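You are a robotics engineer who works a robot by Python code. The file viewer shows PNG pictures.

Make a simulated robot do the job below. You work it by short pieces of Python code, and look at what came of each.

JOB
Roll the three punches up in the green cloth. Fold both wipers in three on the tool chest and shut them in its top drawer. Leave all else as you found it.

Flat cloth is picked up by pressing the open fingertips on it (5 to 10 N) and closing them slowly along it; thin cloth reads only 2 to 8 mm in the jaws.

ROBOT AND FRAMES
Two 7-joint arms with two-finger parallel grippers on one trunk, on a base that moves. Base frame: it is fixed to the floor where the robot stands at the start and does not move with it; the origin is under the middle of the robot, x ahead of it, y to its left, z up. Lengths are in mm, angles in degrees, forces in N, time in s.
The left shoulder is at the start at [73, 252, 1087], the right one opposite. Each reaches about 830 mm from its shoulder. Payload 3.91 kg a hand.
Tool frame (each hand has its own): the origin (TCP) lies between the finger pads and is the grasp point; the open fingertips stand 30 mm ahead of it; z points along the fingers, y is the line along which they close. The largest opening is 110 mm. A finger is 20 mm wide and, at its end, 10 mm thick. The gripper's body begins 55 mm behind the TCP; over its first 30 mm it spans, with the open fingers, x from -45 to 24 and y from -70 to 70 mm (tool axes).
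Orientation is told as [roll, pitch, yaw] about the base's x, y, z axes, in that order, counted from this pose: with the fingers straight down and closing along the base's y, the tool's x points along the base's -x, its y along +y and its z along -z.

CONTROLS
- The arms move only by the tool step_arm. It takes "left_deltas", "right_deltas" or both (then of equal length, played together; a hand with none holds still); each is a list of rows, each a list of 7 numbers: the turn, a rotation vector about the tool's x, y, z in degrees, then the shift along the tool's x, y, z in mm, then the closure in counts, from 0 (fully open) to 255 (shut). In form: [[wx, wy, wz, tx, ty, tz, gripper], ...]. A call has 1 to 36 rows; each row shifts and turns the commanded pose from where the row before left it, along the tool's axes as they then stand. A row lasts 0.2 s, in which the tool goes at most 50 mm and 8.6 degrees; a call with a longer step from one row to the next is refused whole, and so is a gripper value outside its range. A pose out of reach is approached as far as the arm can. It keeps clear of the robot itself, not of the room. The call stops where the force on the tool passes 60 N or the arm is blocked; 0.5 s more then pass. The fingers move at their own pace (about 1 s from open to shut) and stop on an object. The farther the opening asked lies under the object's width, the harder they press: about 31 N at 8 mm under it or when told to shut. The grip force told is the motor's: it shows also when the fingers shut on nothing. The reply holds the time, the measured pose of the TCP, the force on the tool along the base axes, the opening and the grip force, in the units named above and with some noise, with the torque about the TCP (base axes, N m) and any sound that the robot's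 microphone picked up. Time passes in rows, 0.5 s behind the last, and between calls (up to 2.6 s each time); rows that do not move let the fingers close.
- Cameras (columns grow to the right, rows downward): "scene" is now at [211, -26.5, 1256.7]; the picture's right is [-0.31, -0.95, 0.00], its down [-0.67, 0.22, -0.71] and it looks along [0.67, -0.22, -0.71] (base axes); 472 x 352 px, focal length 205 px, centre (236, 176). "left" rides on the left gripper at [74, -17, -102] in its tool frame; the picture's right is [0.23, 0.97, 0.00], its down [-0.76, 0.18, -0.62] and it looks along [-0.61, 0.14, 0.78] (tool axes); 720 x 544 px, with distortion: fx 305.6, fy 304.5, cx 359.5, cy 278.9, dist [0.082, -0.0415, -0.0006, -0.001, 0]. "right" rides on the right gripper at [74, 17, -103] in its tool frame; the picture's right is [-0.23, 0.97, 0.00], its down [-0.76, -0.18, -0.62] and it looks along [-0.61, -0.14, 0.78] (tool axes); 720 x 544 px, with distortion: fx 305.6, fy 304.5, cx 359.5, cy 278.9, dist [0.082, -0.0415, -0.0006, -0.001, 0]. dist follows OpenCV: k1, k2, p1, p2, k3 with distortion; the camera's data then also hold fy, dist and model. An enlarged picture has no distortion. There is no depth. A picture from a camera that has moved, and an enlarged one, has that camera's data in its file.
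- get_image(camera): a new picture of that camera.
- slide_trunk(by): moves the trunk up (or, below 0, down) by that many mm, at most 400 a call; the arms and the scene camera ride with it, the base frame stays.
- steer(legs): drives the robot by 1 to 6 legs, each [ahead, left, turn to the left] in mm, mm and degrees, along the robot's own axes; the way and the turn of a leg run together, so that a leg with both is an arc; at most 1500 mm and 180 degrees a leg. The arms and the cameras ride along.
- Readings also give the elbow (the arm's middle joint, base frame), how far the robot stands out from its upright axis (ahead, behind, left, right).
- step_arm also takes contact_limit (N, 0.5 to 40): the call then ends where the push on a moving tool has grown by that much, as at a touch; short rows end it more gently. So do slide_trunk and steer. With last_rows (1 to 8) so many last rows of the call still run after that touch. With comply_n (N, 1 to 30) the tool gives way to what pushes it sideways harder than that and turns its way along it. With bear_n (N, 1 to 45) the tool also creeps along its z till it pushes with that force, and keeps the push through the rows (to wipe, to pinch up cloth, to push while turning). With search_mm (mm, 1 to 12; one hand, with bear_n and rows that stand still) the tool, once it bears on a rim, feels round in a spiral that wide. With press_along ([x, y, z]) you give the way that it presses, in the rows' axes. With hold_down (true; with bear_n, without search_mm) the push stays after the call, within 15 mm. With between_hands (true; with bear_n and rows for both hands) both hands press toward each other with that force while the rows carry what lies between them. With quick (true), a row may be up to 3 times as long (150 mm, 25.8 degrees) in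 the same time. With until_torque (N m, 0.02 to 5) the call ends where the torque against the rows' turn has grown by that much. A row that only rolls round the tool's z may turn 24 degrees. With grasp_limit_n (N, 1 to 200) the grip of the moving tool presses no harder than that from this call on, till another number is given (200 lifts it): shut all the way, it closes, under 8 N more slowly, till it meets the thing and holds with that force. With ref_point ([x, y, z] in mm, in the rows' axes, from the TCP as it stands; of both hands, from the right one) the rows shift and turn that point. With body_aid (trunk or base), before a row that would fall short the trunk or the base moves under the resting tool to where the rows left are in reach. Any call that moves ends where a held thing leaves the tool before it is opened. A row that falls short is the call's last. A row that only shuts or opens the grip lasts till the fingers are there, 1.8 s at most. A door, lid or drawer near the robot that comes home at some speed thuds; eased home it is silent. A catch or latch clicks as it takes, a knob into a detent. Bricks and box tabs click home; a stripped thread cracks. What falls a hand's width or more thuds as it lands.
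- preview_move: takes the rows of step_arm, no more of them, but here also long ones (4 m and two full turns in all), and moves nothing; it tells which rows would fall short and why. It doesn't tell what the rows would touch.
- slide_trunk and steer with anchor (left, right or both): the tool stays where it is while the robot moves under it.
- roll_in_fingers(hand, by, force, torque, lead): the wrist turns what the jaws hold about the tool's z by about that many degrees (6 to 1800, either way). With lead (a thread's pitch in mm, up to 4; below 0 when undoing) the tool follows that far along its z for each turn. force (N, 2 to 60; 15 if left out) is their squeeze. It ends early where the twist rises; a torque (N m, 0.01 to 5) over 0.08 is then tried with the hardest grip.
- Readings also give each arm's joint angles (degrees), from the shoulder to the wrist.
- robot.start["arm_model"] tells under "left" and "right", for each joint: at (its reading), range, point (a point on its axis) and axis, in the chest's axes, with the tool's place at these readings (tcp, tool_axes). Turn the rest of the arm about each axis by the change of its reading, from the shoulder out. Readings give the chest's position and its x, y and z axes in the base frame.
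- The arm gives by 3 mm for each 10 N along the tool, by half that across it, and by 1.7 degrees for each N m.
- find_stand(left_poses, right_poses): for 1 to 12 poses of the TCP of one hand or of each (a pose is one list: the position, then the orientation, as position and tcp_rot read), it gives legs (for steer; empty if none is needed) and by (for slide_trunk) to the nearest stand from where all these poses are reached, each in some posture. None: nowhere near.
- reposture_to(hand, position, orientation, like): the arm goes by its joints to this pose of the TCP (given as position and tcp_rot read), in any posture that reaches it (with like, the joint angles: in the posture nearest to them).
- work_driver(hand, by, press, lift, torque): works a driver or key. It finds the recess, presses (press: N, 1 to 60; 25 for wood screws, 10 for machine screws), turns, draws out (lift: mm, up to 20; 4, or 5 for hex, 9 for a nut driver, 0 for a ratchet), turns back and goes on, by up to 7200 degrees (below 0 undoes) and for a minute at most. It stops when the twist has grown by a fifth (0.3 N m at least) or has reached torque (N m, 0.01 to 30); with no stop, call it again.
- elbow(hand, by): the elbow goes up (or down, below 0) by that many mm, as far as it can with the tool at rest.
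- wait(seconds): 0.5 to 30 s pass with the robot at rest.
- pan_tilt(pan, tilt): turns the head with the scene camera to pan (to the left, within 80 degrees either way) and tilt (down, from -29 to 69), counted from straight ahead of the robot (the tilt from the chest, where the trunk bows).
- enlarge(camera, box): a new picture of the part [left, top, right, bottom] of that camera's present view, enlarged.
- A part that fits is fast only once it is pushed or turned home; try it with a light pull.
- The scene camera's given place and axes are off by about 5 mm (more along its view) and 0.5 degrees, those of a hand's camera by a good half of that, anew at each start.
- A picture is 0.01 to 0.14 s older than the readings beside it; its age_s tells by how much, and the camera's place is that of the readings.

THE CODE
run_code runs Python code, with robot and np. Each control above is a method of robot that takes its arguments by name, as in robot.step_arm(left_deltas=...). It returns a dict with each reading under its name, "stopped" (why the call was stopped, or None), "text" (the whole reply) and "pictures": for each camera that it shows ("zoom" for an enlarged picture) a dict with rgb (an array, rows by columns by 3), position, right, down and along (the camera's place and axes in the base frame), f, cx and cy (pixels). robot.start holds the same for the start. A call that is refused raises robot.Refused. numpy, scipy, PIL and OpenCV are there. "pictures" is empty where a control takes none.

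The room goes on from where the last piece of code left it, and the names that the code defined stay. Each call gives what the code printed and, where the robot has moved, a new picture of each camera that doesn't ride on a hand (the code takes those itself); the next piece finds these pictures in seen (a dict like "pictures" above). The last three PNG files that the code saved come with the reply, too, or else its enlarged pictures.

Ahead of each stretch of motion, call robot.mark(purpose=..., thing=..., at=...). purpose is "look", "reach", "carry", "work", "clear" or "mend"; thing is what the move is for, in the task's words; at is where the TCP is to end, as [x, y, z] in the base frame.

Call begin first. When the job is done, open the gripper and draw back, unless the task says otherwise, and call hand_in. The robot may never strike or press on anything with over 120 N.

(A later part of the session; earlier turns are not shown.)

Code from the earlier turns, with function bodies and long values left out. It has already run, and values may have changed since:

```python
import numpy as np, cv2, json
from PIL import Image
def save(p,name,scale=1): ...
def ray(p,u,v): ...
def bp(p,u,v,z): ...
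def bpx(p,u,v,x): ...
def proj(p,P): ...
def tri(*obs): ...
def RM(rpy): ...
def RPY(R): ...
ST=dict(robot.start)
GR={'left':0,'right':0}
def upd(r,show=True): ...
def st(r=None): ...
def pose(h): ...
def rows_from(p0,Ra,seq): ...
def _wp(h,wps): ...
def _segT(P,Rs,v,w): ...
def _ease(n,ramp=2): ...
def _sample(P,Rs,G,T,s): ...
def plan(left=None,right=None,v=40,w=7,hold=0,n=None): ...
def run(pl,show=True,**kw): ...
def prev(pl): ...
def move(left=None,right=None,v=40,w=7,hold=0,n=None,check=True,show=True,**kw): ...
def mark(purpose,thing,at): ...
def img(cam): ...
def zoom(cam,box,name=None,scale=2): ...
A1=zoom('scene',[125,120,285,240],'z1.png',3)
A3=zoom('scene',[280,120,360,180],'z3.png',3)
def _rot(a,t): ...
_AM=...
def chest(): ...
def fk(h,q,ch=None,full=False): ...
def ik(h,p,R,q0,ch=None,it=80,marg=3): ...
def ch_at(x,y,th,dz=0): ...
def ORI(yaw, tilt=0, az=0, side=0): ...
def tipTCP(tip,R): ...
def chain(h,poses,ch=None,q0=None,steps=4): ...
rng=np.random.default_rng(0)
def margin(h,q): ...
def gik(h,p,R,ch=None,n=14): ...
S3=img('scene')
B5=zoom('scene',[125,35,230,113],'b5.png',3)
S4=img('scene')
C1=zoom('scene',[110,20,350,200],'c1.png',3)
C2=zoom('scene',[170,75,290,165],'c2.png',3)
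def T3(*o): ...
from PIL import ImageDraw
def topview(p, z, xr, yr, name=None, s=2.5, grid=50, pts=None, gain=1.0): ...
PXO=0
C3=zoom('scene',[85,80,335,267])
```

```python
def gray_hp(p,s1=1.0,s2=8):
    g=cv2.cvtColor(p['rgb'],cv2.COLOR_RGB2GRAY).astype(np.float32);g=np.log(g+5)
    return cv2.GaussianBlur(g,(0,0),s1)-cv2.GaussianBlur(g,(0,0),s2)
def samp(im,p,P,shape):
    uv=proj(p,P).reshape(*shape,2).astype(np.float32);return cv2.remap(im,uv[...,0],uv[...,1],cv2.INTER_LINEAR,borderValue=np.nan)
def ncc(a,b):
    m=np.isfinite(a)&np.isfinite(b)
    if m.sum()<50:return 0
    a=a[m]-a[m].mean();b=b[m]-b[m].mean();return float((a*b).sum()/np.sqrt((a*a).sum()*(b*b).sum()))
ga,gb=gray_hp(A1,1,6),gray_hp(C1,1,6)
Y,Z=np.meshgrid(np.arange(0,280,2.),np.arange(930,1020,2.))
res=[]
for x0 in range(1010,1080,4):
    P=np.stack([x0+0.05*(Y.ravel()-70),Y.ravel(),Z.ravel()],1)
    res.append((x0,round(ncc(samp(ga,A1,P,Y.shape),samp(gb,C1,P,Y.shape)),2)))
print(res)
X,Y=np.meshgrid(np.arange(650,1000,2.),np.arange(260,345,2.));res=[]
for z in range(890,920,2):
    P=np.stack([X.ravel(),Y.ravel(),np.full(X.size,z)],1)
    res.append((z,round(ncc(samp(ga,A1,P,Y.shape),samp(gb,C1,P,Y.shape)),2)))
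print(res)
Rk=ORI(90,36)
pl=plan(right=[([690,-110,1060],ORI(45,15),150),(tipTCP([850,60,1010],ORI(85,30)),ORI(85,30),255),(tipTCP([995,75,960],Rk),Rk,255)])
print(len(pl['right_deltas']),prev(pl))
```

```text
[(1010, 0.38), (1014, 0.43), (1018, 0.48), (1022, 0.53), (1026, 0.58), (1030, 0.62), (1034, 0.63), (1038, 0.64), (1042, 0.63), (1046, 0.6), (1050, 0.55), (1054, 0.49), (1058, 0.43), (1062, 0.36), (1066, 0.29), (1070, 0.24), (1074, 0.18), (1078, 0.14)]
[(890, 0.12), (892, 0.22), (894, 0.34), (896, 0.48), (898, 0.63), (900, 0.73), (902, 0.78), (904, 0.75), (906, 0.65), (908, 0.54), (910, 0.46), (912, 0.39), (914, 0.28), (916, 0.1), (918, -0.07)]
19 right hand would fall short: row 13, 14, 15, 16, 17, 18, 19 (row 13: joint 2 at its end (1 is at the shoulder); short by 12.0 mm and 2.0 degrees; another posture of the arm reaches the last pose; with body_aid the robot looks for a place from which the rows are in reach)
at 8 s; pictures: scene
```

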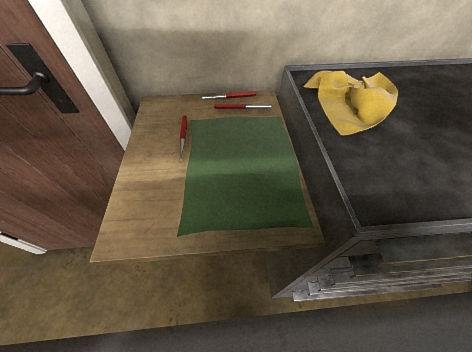

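```python
def swivel_set(h,p,R,branch,n=40,ch=None):
    r=_AM[h]['rng'];out=[]
    for i in range(n):
        q0=np.array([rng.uniform(60,160),rng.uniform(0,60),rng.uniform(-120,-20),90,(-80 if branch>0 else 80),90*branch,rng.uniform(-100,100)])
        q,e=ik(h,p,R,q0,ch,it=12,marg=1);q,e=ik(h,p,R,q,ch,it=9,marg=1)
        if e<1.5 and q[5]*branch>0: out.append(q)
    out.sort(key=lambda q:q[0]);return out
tgtR=ORI(90,30);tgt=tipTCP([860,70,1040],tgtR);print(tgt,RPY(tgtR))
qs=swivel_set('right',tgt,tgtR,-1,25)
for q in qs: print(q.round(),fk('right',q,full=True)[2][3])
qb=max(qs,key=lambda q:margin('right',q));print('best',qb)
qa=np.array(ST['right_joint angles'])
for s in np.linspace(0,1,11):
    p,Rm,pts,_=fk('right',qa+(qb-qa)*s,full=True);print(round(s,1),'tip',p+30*Rm[:,2],RPY(Rm),'elb',pts[3],'wr',pts[5])
```

```text
[ 845.   70. 1066.] [-30.   0.  90.]
[ 120.   21.  -64.  100.   64. -106.  -23.] [ 661.5 -194.3 1097.9]
[ 122.   22.  -67.  100.   66. -104.  -22.] [ 659.9 -197.8 1106.3]
[ 123.   22.  -68.  100.   66. -103.  -22.] [ 659.2 -199.2 1109.9]
[ 124.   23.  -69.  100.   67. -102.  -22.] [ 658.  -201.1 1115.3]
[ 124.   23.  -69.  100.   67. -102.  -22.] [ 658.  -201.2 1115.4]
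[ 124.   23.  -69.  100.   68. -102.  -22.] [ 657.7 -201.6 1116.5]
[ 124.   23.  -69.  100.   68. -102.  -21.] [ 657.6 -201.7 1116.9]
[ 124.   23.  -70.  100.   68. -102.  -21.] [ 657.4 -202.  1117.8]
[ 125.   23.  -70.  100.   68. -102.  -21.] [ 657.3 -202.2 1118.3]
[ 126.   23.  -71.  100.   69. -100.  -21.] [ 655.8 -204.3 1124.9]
[128.  24. -74. 100.  71. -99. -20.] [ 653.8 -206.6 1133. ]
[128.  24. -75. 100.  71. -98. -20.] [ 652.9 -207.5 1136.6]
[129.  24. -75. 100.  72. -97. -20.] [ 652.2 -208.1 1139.3]
[129.  24. -76. 100.  72. -97. -20.] [ 651.6 -208.6 1141.3]
[130.  24. -76. 100.  72. -97. -20.] [ 651.1 -209.  1143.1]
[130.  24. -76. 100.  72. -97. -20.] [ 651.1 -209.  1143.1]
[133.  25. -81. 100.  75. -93. -19.] [ 646.4 -211.9 1159.6]
[134.  25. -82. 100.  76. -92. -18.] [ 644.9 -212.6 1164.4]
[134.  25. -82. 100.  76. -92. -18.] [ 644.8 -212.6 1164.8]
[135.  25. -83. 100.  76. -92. -18.] [ 643.9 -212.9 1167.6]
[137.  25. -85. 100.  78. -90. -18.] [ 641.3 -213.6 1175.8]
[137.  25. -85. 100.  78. -90. -18.] [ 640.9 -213.7 1177.1]
[138.  25. -87. 100.  79. -89. -18.] [ 639.6 -213.9 1180.9]
[139.  25. -88. 100.  79. -88. -17.] [ 637.7 -214.  1186.3]
[140.  25. -90. 100.  80. -86. -17.] [ 635.6 -214.1 1192.3]
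best [140.4  25.4 -89.7 100.3  80.4 -86.4 -17.1]
0.0 tip [ 631.8 -313.9 1012. ] [ 0.3 -0.1 -2.3] elb [ 341.  -406.3 1181.4] wr [ 631.6 -315.1 1231.9]
0.1 tip [ 647.5 -313.5  986.5] [ 6.4 -3.6  0.4] elb [ 343.7 -416.6 1135.1] wr [ 634.  -338.  1204.6]
0.2 tip [ 672.4 -297.6  963.1] [11.2 -7.4  5. ] elb [ 361.8 -419.7 1092.6] wr [ 648.5 -342.7 1177. ]
0.3 tip [ 704.4 -267.4  946.4] [ 14.2 -11.6  11.4] elb [ 393.2 -415.5 1058.8] wr [ 673.3 -328.9 1155.2]
0.4 tip [ 739.4 -225.2  939.2] [ 14.8 -15.8  19.8] elb [ 434.4 -404.3 1037.2] wr [ 703.9 -297.7 1143.7]
0.5 tip [ 773.  -174.2  942.1] [ 12.4 -19.7  30.2] elb [ 481.1 -386.2 1030.3] wr [ 734.3 -251.4 1144.3]
0.6 tip [ 801.8 -118.6  953.6] [  6.8 -22.1  42.5] elb [ 528.3 -361.7 1038.8] wr [ 758.9 -193.3 1155.9]
0.7 tip [823.9 -62.6 971.2] [ -1.5 -21.9  56. ] elb [ 571.  -331.4 1062. ] wr [ 773.3 -127.5 1175.1]
0.8 tip [839.6 -10.4 992.2] [-11.3 -18.3  69.4] elb [ 605.2 -296.1 1097.7] wr [ 775.6  -58.7 1197. ]
0.9 tip [ 850.8   34.6 1015.1] [-21.  -10.9  81.1] elb [ 627.4 -256.7 1142.5] wr [ 766.8    8.6 1216.6]
1.0 tip [ 860.   70. 1040.] [-30.  -0.  90.] elb [ 635.6 -214.1 1192.3] wr [ 750.1   70.1 1230.4]
at 8 s; pictures: none, as the robot has not moved
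```

```python
goal=[(tipTCP([850,60,1030],ORI(85,30)),ORI(85,30),255),(tipTCP([995,75,960],Rk),Rk,255)]
for name,w in dict(a=[([760,-314,1110],ORI(10,30)),([820,-120,1110],ORI(50,30))],
                   b=[([640,-300,1050],ORI(0,50)),([760,-100,1080],ORI(40,45))],
                   c=[([560,-200,1050],ORI(10,20)),([620,0,1050],ORI(40,30))],
                   d=[([800,-420,1130],ORI(0,45)),([900,-150,1130],ORI(45,45))],
                   e=[([650,-300,1050],ORI(0,30,0,40)),([700,-50,1050],ORI(40,30,0,40))],
                   f=[([650,-300,1200],ORI(0,40,0,0)),([750,-100,1200],ORI(40,50,0,0))],
                   g=[([700,-250,1060],ORI(-40,40,0,0)),([750,-50,1080],ORI(-10,40,0,0))],
                   ).items():
    pl=plan(right=w+goal);print(name,len(pl['right_deltas']),prev(pl)[:260])
```

```text
a 22 right hand would fall short: row 16, 17, 18, 19, 20, 21, 22 (row 16: joint 2 at its end (1 is at the shoulder); short by 25.0 mm and 5.0 degrees; another posture of the arm reaches the last pose; with body_aid the robot looks for a place from which the rows ar
b 27 every row is in reach
c 22 right hand would fall short: row 5, 6, 7, 8 (row 5: joint 4 at its end (1 is at the shoulder); short by 36.0 mm and 6.0 degrees; another posture of the arm reaches the last pose; with body_aid the robot looks for a place from which the rows are in reach)
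d 27 right hand would fall short: row 21, 22, 23, 24, 25, 26, 27 (row 21: joint 2 at its end (1 is at the shoulder); short by 31.0 mm and 7.0 degrees; another posture of the arm reaches the last pose; with body_aid the robot looks for a place from which the rows ar
e 31 every row is in reach
f 25 right hand would fall short: row 19, 20, 21, 22, 23, 24, 25 (row 19: joint 2 at its end (1 is at the shoulder); short by 22.0 mm and 5.0 degrees; another posture of the arm reaches the last pose; with body_aid the robot looks for a place from which the rows ar
g 34 every row is in reach
at 8 s; pictures: scene
```

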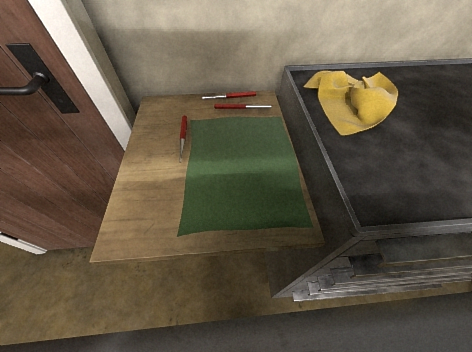

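```python
for name,w in dict(b1=[([670,-250,1060],ORI(10,45))],b2=[([680,-220,1060],ORI(10,45))],b3=[([660,-270,1055],ORI(5,45))],b4=[([680,-200,1060],ORI(20,45))]).items():
    pl=plan(right=w+[([760,-90,1085],ORI(40,42))]+goal);print(name,len(pl['right_deltas']),prev(pl)[:120])
```

```text
b1 24 every row is in reach
b2 24 every row is in reach
b3 25 every row is in reach
b4 24 every row is in reach
at 8 s; pictures: scene
```

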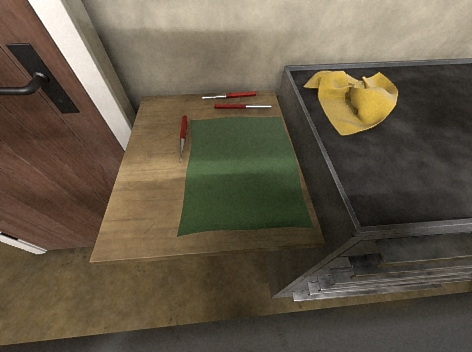

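```python
def arm(h): print(h,ST[h+'_joint angles'],'elbow',ST[h+'_elbow'],'wrist',fk(h,ST[h+'_joint angles'],full=True)[2][5],'chest',ST['chest position'])
mark('reach','punches',tipTCP([995,75,960],Rk))
r=move(right=[([680,-200,1065],ORI(20,45),100)])
arm('right')
```

```text
t=10.4 stop=None
 L p=[699.6, 530.9, 1059.7] r=[0.2, -0.1, -2.6] F=[0.4, 0.0, -0.1] gap=110.0 gf=0.1
 R p=[680.6, -199.7, 1065.6] r=[-18.9, -41.7, 27.3] F=[0.1, 0.0, -0.1] gap=68.1 gf=0.1
right [66.3, 95.3, -9.0, 143.9, 79.0, -73.5, 33.5] elbow [340.0, -418.0, 1125.1] wrist [ 545.9 -200.  1199.5] chest [339.4, 166.4, 1096.7]
at 10 s; pictures: scene
```

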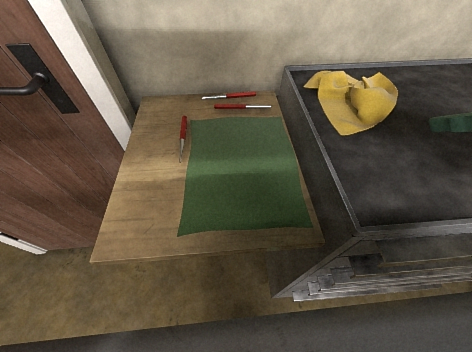

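```python
w=[([760,-90,1085],ORI(40,42),200)]
print(prev(plan(right=w+goal)))
r=move(right=w+[(tipTCP([830,20,1045],ORI(70,35)),ORI(70,35),255)])
arm('right')
print(prev(plan(right=goal[1:])))
```

```text
every row is in reach
t=12.9 stop=None
 L p=[699.4, 531.0, 1059.8] r=[0.2, -0.1, -2.6] F=[-0.1, 0.6, -0.2] gap=110.0 gf=0.2
 R p=[811.9, 19.4, 1069.5] r=[-33.1, -11.5, 73.1] F=[0.1, -0.8, -0.1] gap=0.0 gf=24.1
right [123.9, 33.6, -68.5, 114.3, 67.5, -101.3, 1.5] elbow [630.0, -259.0, 1114.0] wrist [ 703.7   19.2 1225. ] chest [339.0, 166.5, 1097.0]
every row is in reach
at 13 s; pictures: scene
```

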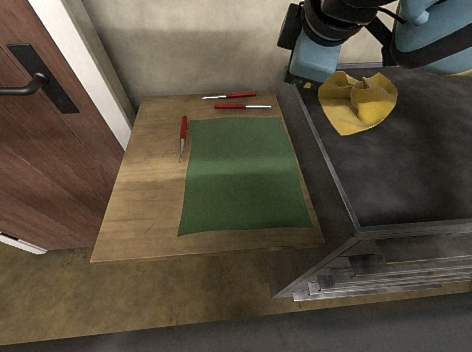

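```python
Rk=ORI(89,38,-1)
r=move(right=[(tipTCP([900,68,1010],Rk),Rk),(tipTCP([1000,76,950],Rk),Rk)],v=35)
arm('right')
H1=img('right');save(H1,'r.png',2)
Zs=zoom('scene',[190,40,330,145],'z.png',3)
print(proj(H1,[[1010,28.2,909],[1009.4,114.3,909],[1010.6,181,909],[955.4,65.2,909],[966.5,151,909]])*2)
```

```text
t=15.1 stop=None
 L p=[699.4, 531.0, 1059.8] r=[0.2, -0.1, -2.6] F=[-0.1, 0.5, -0.3] gap=110.0 gf=0.0
 R p=[981.7, 76.8, 973.4] r=[-38.3, 0.3, 89.3] F=[0.0, -0.1, 0.0] gap=0.0 gf=24.2
right [118.6, 15.2, -80.4, 74.7, 53.2, -77.6, -31.6] elbow [670.9, -159.0, 1081.2] wrist [ 864.2   79.  1122.6] chest [339.0, 166.8, 1097.8]
[[748.9 197.7]
 [803.1 495.2]
 [826.  634.1]
 [974.9 355.7]
 [933.9 612.9]]
at 15 s; pictures: scene, r.png, z.png
```

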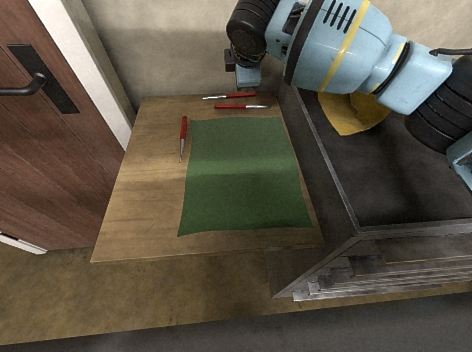

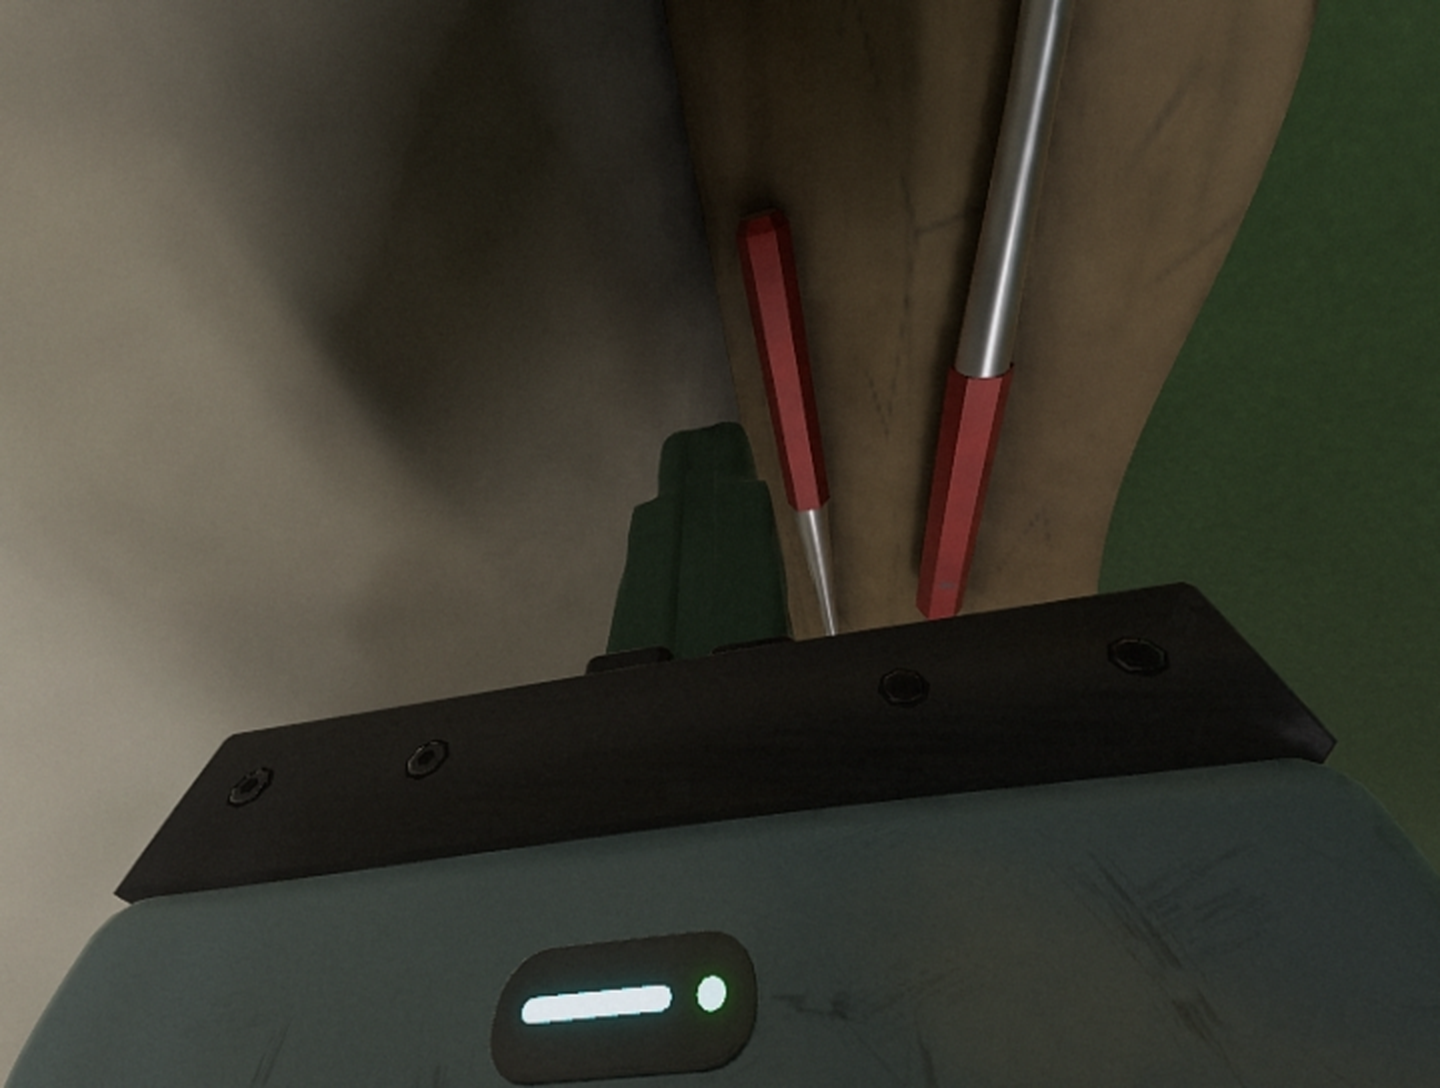

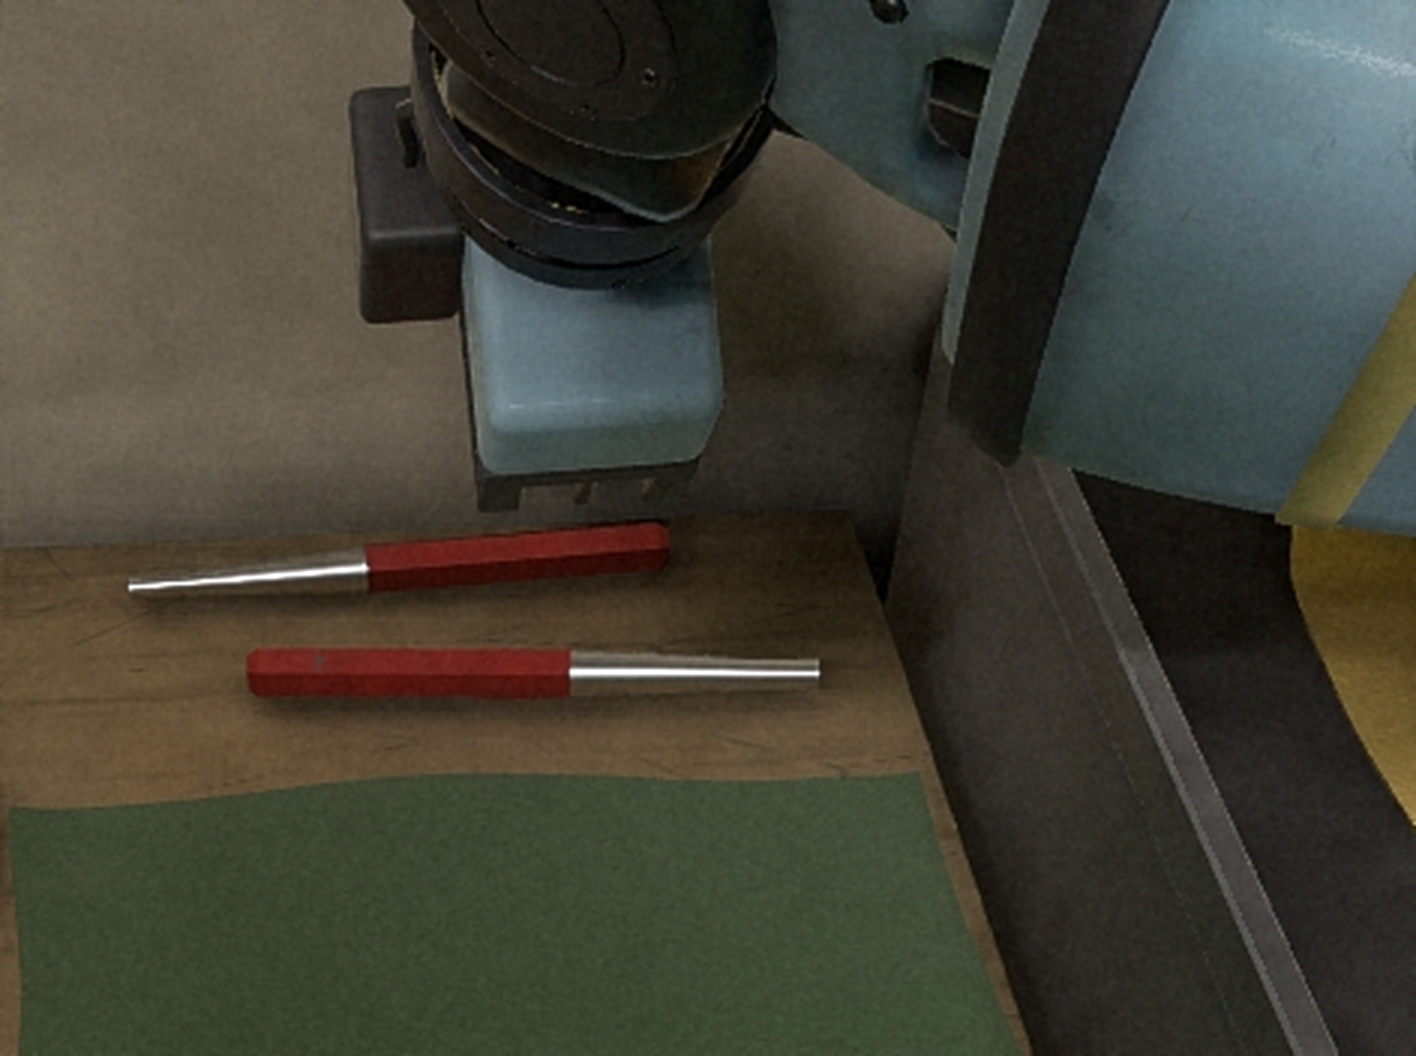

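```python
def toolpts(h,P):
    p,R=pose(h);return p+np.array(P,float)@R.T
print('tips',proj(H1,toolpts('right',[[10,-10,30],[10,0,30],[10,10,30],[10,-10,5],[10,10,5]]))*2)
print('p3 junction top',tri((H1,808/2,509/2),(C2,663/3,235/3)))
print('p2 junction top',tri((H1,984/2,374/2),(C2,901/3,357/3)))
print('p2 butt top',tri((H1,938/2,617/2),(C2,527/3,357/3)))
print('p3 butt top',tri((H1,762/2,232/2),(C2,1008/3,208/3)))
for z in(899,902,905):
    print(z,'p3',bp(H1,762/2,232/2,z+12),bp(H1,808/2,509/2,z+12),'p2',bp(H1,984/2,374/2,z+12),bp(H1,938/2,617/2,z+12),'wall',bp(H1,700/2,190/2,z),bp(H1,738/2,410/2,z))
```

```text
tips [[673.6 437. ]
 [714.2 428.4]
 [755.6 419.6]
 [666.8 493.4]
 [761.3 474.6]]
p3 junction top (array([1003.6,  114.1,  916.6]), [1.0, 1.0])
p2 junction top (array([950.7,  66. , 916.5]), [0.3, 0.3])
p2 butt top (array([964.3, 149. , 913.5]), [1.3, 1.3])
p3 butt top (array([998.8,  33. , 920.9]), [0.1, 0.1])
899 p3 [1006.3   35.3  911. ] [1006.9  117.9  911. ] p2 [952.6  68.4 911. ] [964.3 150.1 911. ] wall [1033.6   26.7  899. ] [1038.2   91.6  899. ]
902 p3 [1004.    34.6  914. ] [1004.6  115.3  914. ] p2 [951.5  67.  914. ] [963.  146.8 914. ] wall [1031.    26.2  902. ] [1035.4   89.8  902. ]
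905 p3 [1001.7   33.9  917. ] [1002.3  112.8  917. ] p2 [950.4  65.5 917. ] [961.6 143.5 917. ] wall [1028.3   25.7  905. ] [1032.7   88.   905. ]
at 15 s; pictures: none, as the robot has not moved
```

```python
CAMOFF={'right':(-5.3,1.5),'left':(0,0)}
def himg(h):
    p=img(h);p=dict(p);p['cx']+=CAMOFF[h][0];p['cy']+=CAMOFF[h][1];return p
def tip(h): p,R=pose(h);return p+30*R[:,2]
def line_rows(h,d,step,g=None):
    p,R=pose(h);d=np.array(d,float);n=max(1,int(np.ceil(np.linalg.norm(d)/step)))
    t=R.T@d/n;return [[0,0,0,*map(float,t),float(GR[h] if g is None else g)]]*n
mark('reach','punches',tipTCP([1019,80,910],Rk))
r=move(right=[(tipTCP([1016,79,936],Rk),Rk),(tipTCP([1019,80,924],Rk),Rk)],v=12)
r=run({'right_deltas':line_rows('right',[0,0,-17],1.5)},contact_limit=3)
print(tip('right'),ST['right_torque']);arm('right')
H2=himg('right');save(H2,'r.png',2)
```

```text
t=16.4 stop=None
 L p=[699.4, 531.0, 1059.8] r=[0.2, -0.1, -2.6] F=[-0.3, 0.3, -0.2] gap=110.0 gf=0.0
 R p=[1000.8, 80.8, 947.5] r=[-37.8, -0.1, 88.9] F=[0.2, -0.1, -0.1] gap=0.0 gf=24.5
t=18.7 stop=stopped in row 9 (right hand): the force on the tool changed by as much as was asked; the commanded pose now lies on the row's line, as far along as the tool got
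 L p=[699.3, 531.0, 1059.8] r=[0.2, -0.1, -2.6] F=[0.1, 0.3, -0.2] gap=110.0 gf=0.1
 R p=[1001.0, 80.8, 939.5] r=[-37.8, -0.1, 89.0] F=[0.0, -0.2, 0.3] gap=0.0 gf=24.3
[1019.4   80.5  915.8] [0.01, -0.02, 0.01]
right [115.7, 12.2, -80.9, 67.8, 51.6, -73.3, -33.5] elbow [674.1, -142.3, 1064.1] wrist [ 884.4   83.1 1089.9] chest [338.9, 166.7, 1097.8]
at 19 s; pictures: scene, r.png
```

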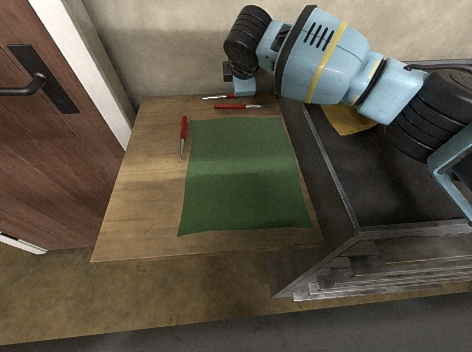

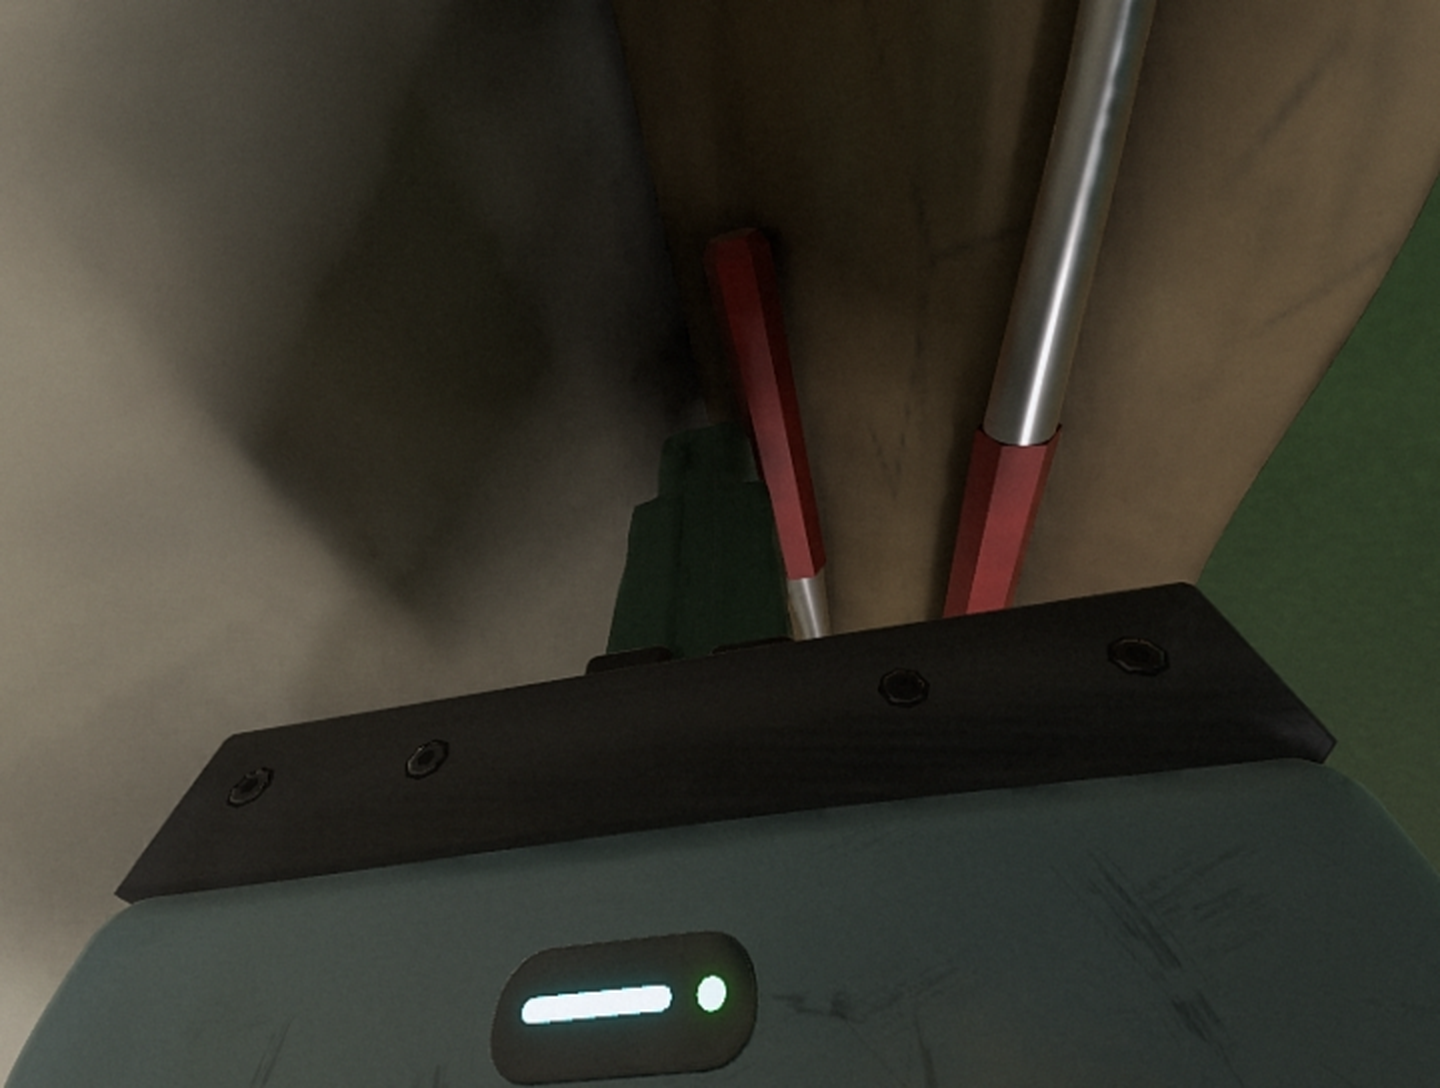

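```python
H1c=dict(H1);H1c['cx']+=CAMOFF['right'][0];H1c['cy']+=CAMOFF['right'][1]
print('p2 j top far',tri((H1c,969/2,376/2),(H2,1001/2,444/2)),'near',tri((H1c,1002/2,376/2),(H2,1046/2,444/2)))
print('p3 j top near',tri((H1c,818/2,509/2),(H2,815/2,576/2)))
print('p3 butt',tri((H1c,762/2,213/2),(H2,736/2,232/2)))
print('scratch',tri((H1c,916/2,232/2),(H2,930/2,261/2)))
print('edge',toolpts('right',[[0,10,30]]))
for z in(902,905):print('p3 top near edge',bp(H2,815/2,576/2,z+12),bp(H2,752/2,255/2,z+12),'wall',bp(H2,660/2,200/2,z))
```

```text
p2 j top far (array([954.2,  68.9, 910. ]), [0.4, 0.4]) near (array([948.1,  70.1, 906.9]), [0.2, 0.2])
p3 j top near (array([1002.3,  119.2,  905.7]), [0.1, 0.1])
p3 butt (array([1006.5,   32. ,  905.3]), [0.2, 0.2])
scratch (array([971.1,  41.4, 898.6]), [0.4, 0.4])
edge [[1011.5   80.7  909.7]]
p3 top near edge [995.9 110.4 914. ] [997.2  33.8 914. ] wall [1027.2   25.2  902. ]
p3 top near edge [993.7 107.2 917. ] [994.9  32.9 917. ] wall [1024.3   24.7  905. ]
at 19 s; pictures: none, as the robot has not moved
```

```python
Zs2=zoom('scene',[190,70,270,130],'z.png',3)
print(bp(Zs,128/3,585/3,908),bp(Zs,368/3,570/3,908))
Zh=zoom('right',[310,150,450,330],None)
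im=Zh['rgb'].astype(float);Image.fromarray(np.clip(255*(im/255*2.2)**0.7,0,255).astype(np.uint8)).resize((1440,1088)).save('zh.png')
print(proj(Zs2,[bp(Zs,128/3,585/3,908),bp(Zs,368/3,570/3,908)])*3)
```

```text
[1013.9  181.2  908. ] [1012.5  113.8  908. ]
[[221.4 495.9]
 [641.3 469.7]]
at 19 s; pictures: z.png, zh.png
```

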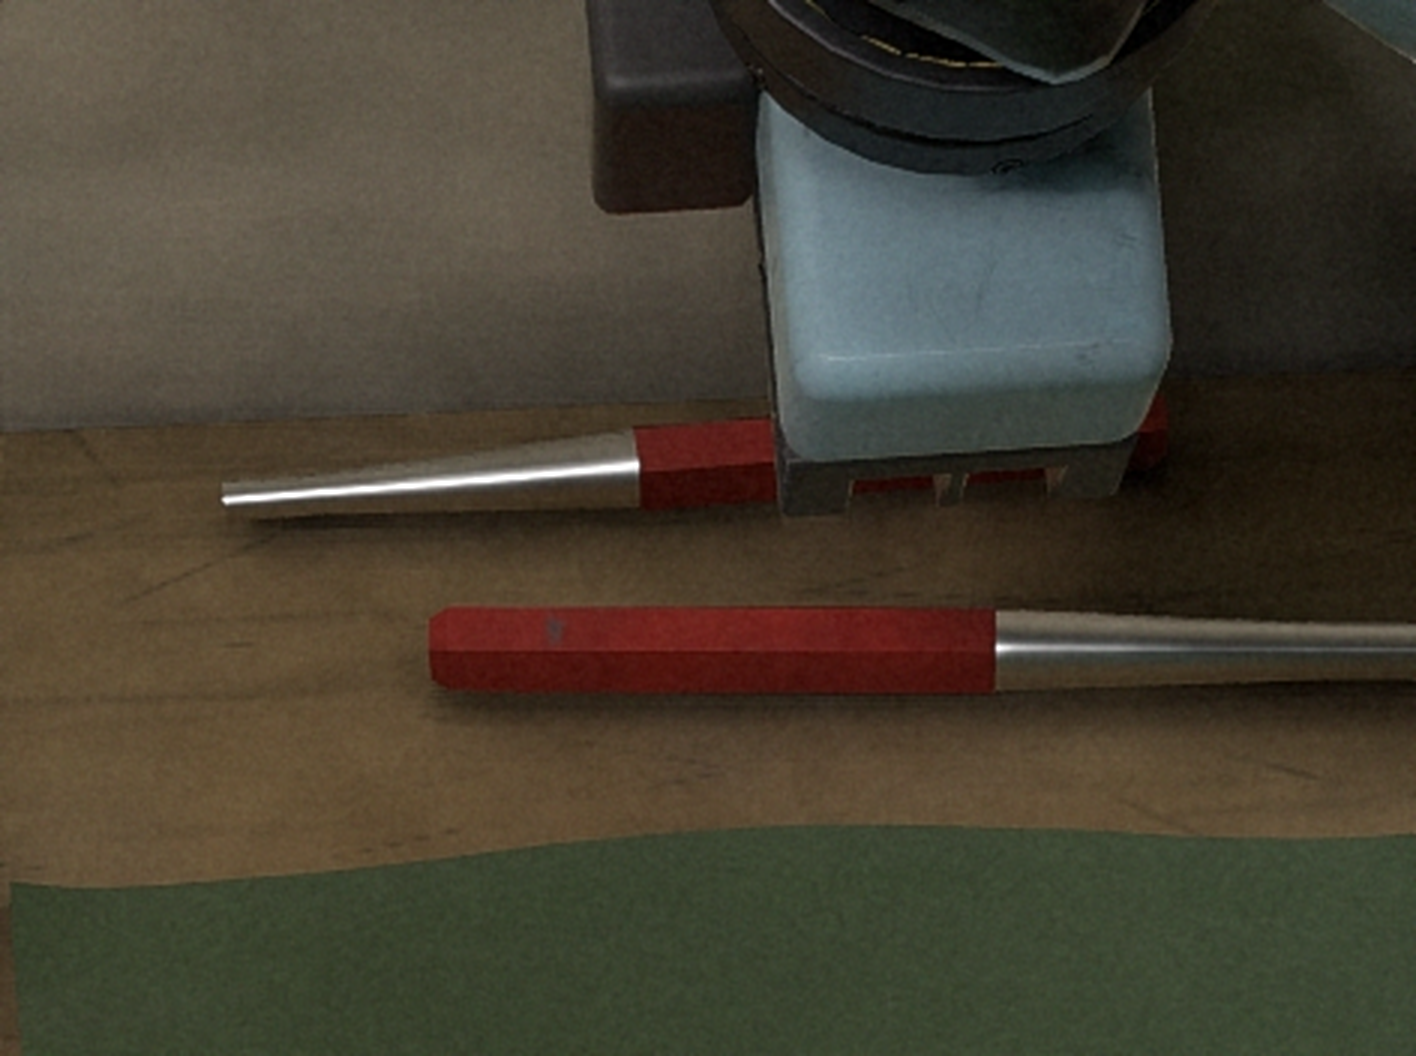

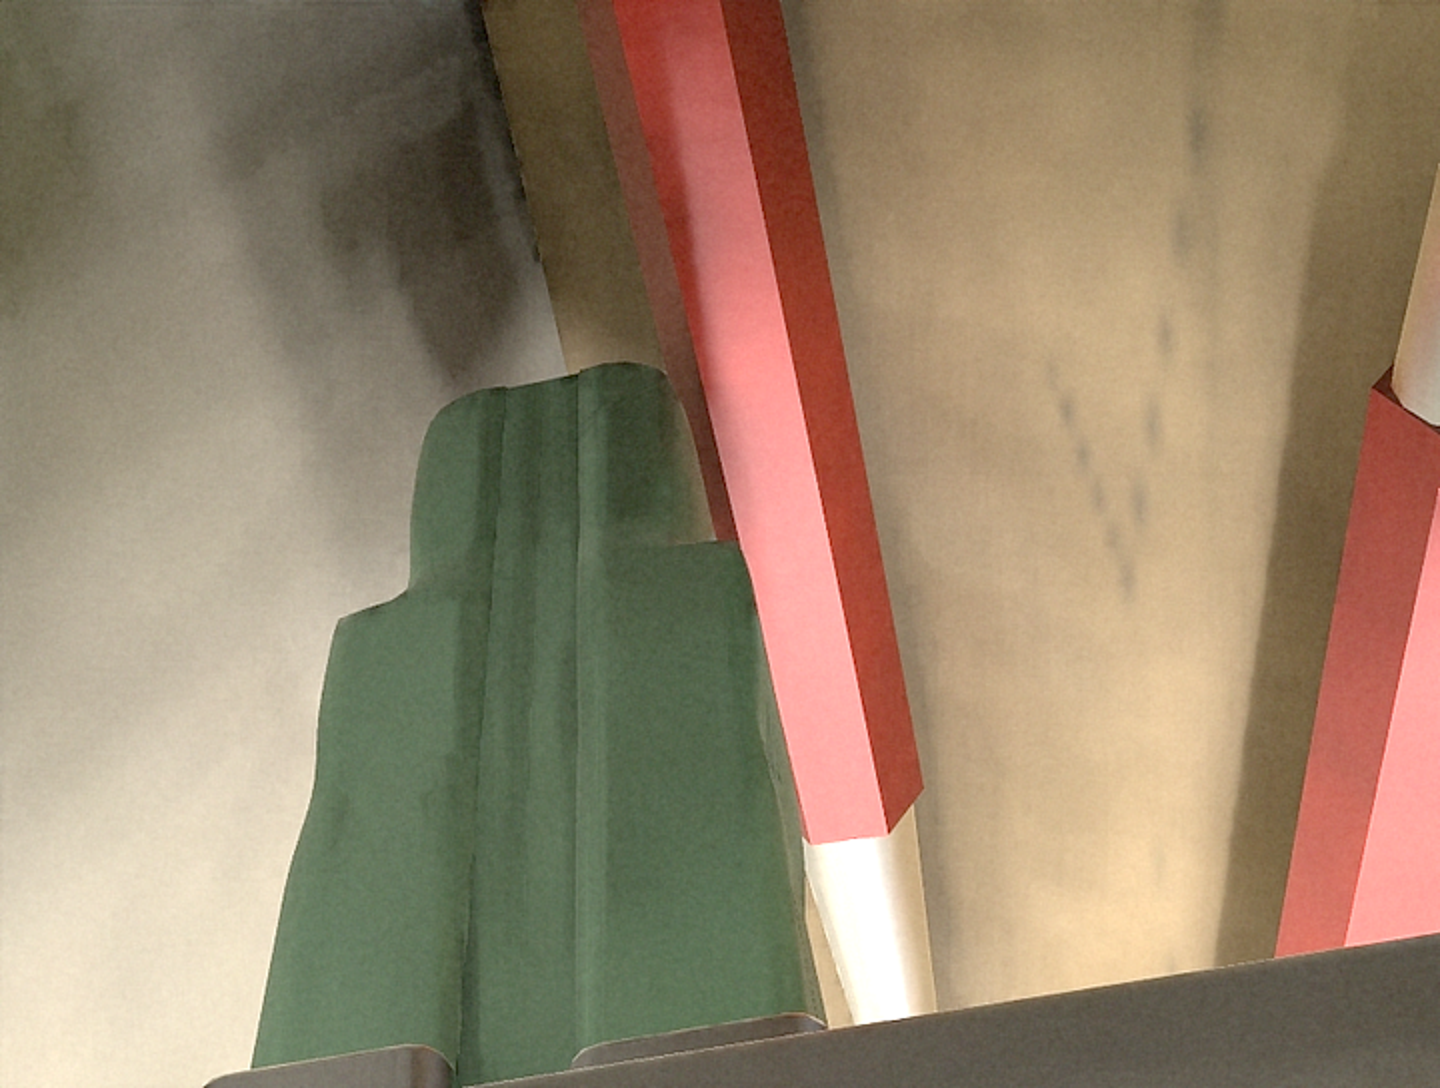

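```python
mark('work','far punch',tipTCP([986,84,911],Rk))
rows=line_rows('right',[3.3,1.5,0],2)+line_rows('right',[0,0.5,-5.5],1.4)
r=run({'right_deltas':rows},contact_limit=4);print(tip('right'))
if not r['stopped']:
    R2=ORI(85,38,-5)
    t=tip('right')
    r=move(right=[(tipTCP([t[0]-36,85,t[2]],R2),R2)],v=6,contact_limit=8);print(tip('right'))
def bright(p,name,g=2.0,scale=2):
    im=p['rgb'].astype(float);I=Image.fromarray(np.clip(255*(im/255*g)**0.75,0,255).astype(np.uint8));I.resize((int(I.width*scale),int(I.height*scale)),Image.LANCZOS).save(name)
H3=himg('right');bright(H3,'r.png')
```

```text
t=20.1 stop=None
 L p=[699.2, 531.0, 1059.9] r=[0.2, -0.2, -2.6] F=[-0.2, 0.2, -0.3] gap=110.0 gf=0.1
 R p=[1004.1, 82.3, 935.9] r=[-38.0, -0.1, 89.0] F=[0.9, -0.8, 3.1] gap=0.0 gf=23.9
[1022.6   82.   912.3]
t=22.4 stop=None
 L p=[699.3, 531.1, 1059.8] r=[0.2, -0.1, -2.6] F=[-0.2, 0.5, -0.3] gap=110.0 gf=0.1
 R p=[967.2, 86.4, 934.5] r=[-38.1, -0.1, 85.2] F=[0.6, -0.2, 0.4] gap=0.0 gf=24.0
[985.6  84.9 910.9]
at 22 s; pictures: scene, r.png
```

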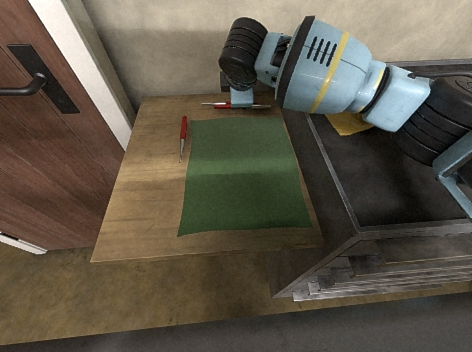

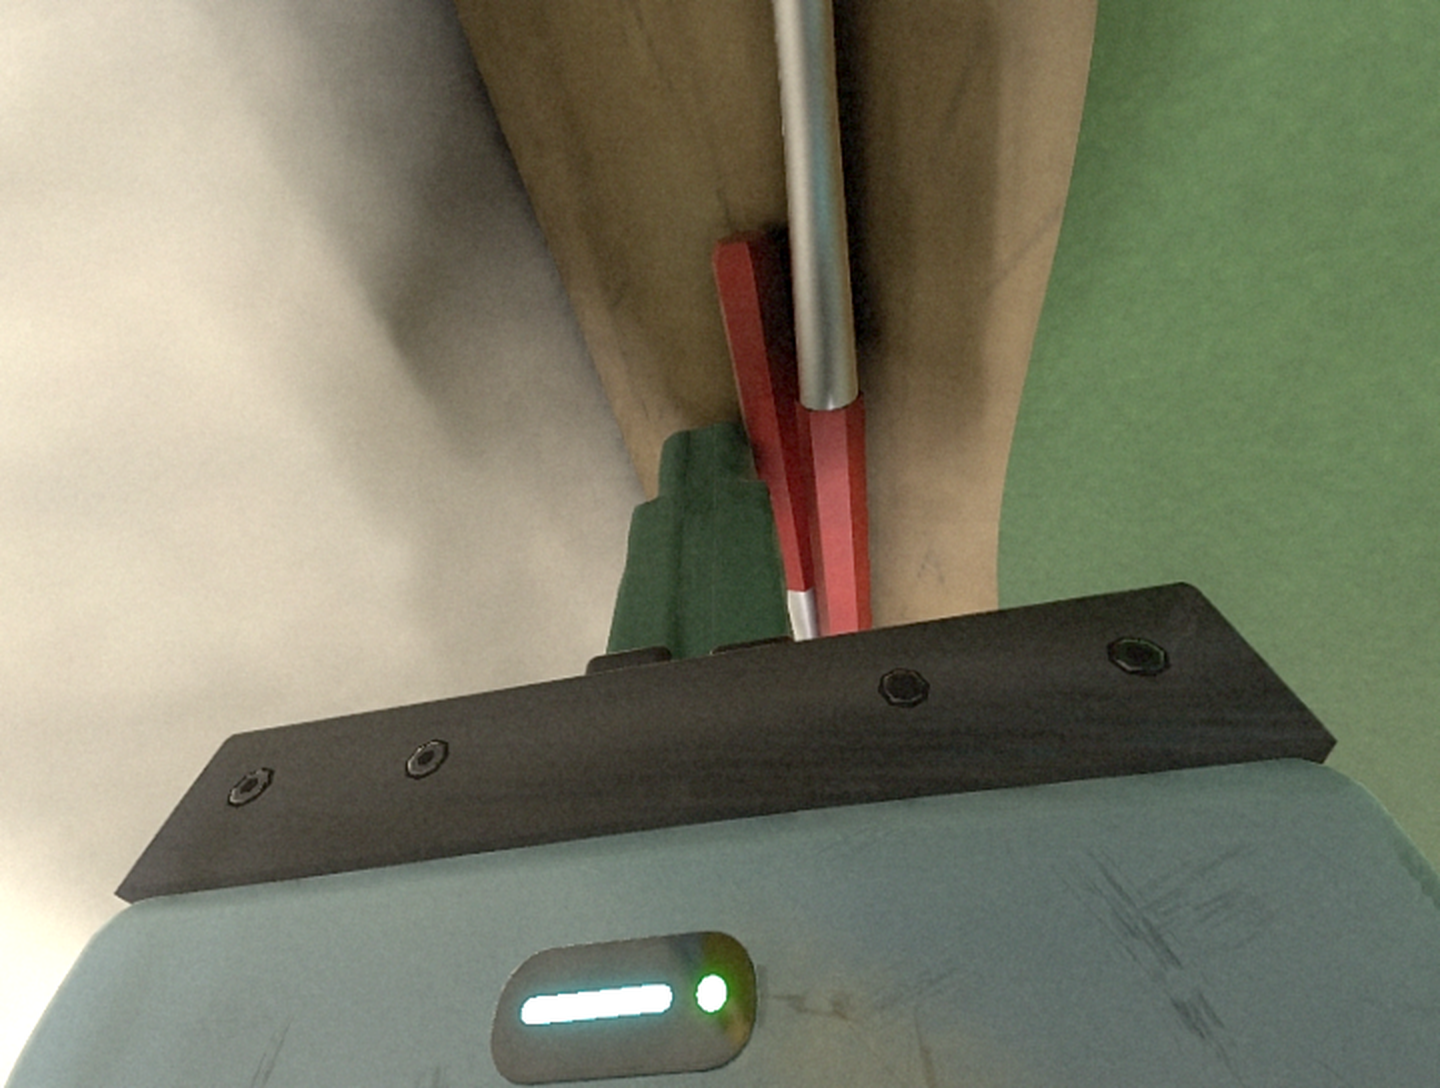

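```python
ZT=897.5
print('p2',bp(H3,828/2,408/2,ZT+10),bp(H3,846/2,630/2,ZT+10),bp(H3,803/2,10/2,ZT+7))
print('p3',bp(H3,745/2,245/2,ZT+10),bp(H3,802/2,590/2,ZT+10))
print('cloth edge',[bp(H3,u/2,v/2,ZT+1) for u,v in((1097,5),(1050,270),(1005,480),(998,600))])
print('wall',bp(H3,560/2,260/2,ZT),bp(H3,645/2,490/2,ZT))
topview(H3,ZT+6,(900,1040),(0,160),'t.png',s=6,grid=10,gain=2.0);arm('right')
```

```text
p2 [951.8  69.8 907.5] [959.8 135.1 907.5] [945.8  11.3 904.5]
p3 [962.7  38.1 907.5] [971.  123.9 907.5]
cloth edge [array([910.7,  22. , 898.5]), array([915.2,  51.5, 898.5]), array([922. ,  89.2, 898.5]), array([924.1, 121.1, 898.5])]
wall [1029.7   35.9  897.5] [1034.1  106.1  897.5]
right [114.6, 14.4, -81.3, 77.5, 48.2, -79.3, -23.7] elbow [671.0, -153.8, 1057.2] wrist [ 850.7   95.9 1084.3] chest [338.9, 166.8, 1097.8]
at 22 s; pictures: t.png
```

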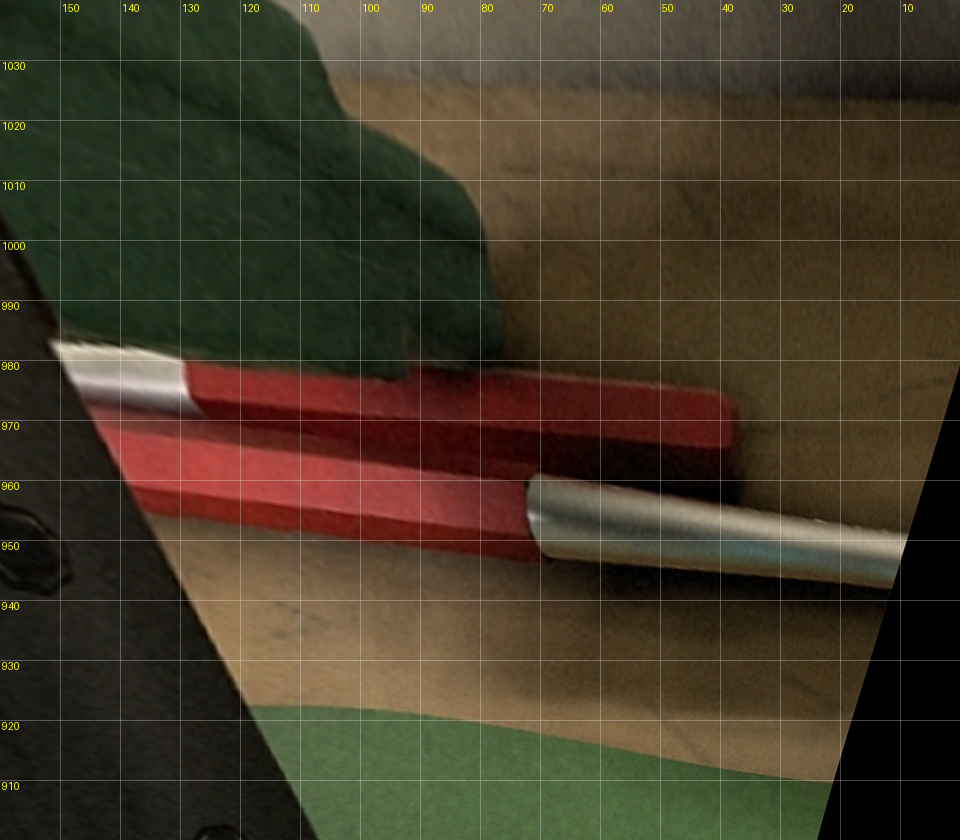

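```python
def G(gap): return int(round(255*(1-(gap-0.6)/110)))
def TP(tip_,R,g=None): return (tipTCP(tip_,R),R,g)
t=tip('right')
Rg=ORI(84,3,-6)
pl=plan(right=[TP([t[0]-7,88,t[2]],R2)],v=4)
run(pl,show=False)
mark('reach','punches',tipTCP([956,93,899],Rg))
r=move(right=[TP([974,90,928],ORI(85,33,-5),235),TP([962,92,938],ORI(84,14,-6),G(40)),TP([956,93,918],Rg,G(40))],v=20)
arm('right')
H4=himg('right');bright(H4,'r.png');topview(H4,ZT+6,(900,1040),(0,160),'t.png',s=6,grid=10,gain=2.0);
```

```text
t=25.6 stop=None
 L p=[699.3, 530.9, 1059.9] r=[0.2, -0.1, -2.6] F=[-0.1, 0.1, -0.1] gap=110.0 gf=0.1
 R p=[953.4, 92.9, 948.1] r=[-3.3, 0.0, 84.0] F=[0.3, -0.4, 0.0] gap=40.3 gf=0.1
right [119.8, -2.2, -72.1, 37.2, 72.9, -97.5, -48.9] elbow [677.9, -59.0, 1092.0] wrist [ 942.6   94.1 1138.1] chest [338.9, 166.7, 1097.8]
at 26 s; pictures: scene, r.png, t.png
```

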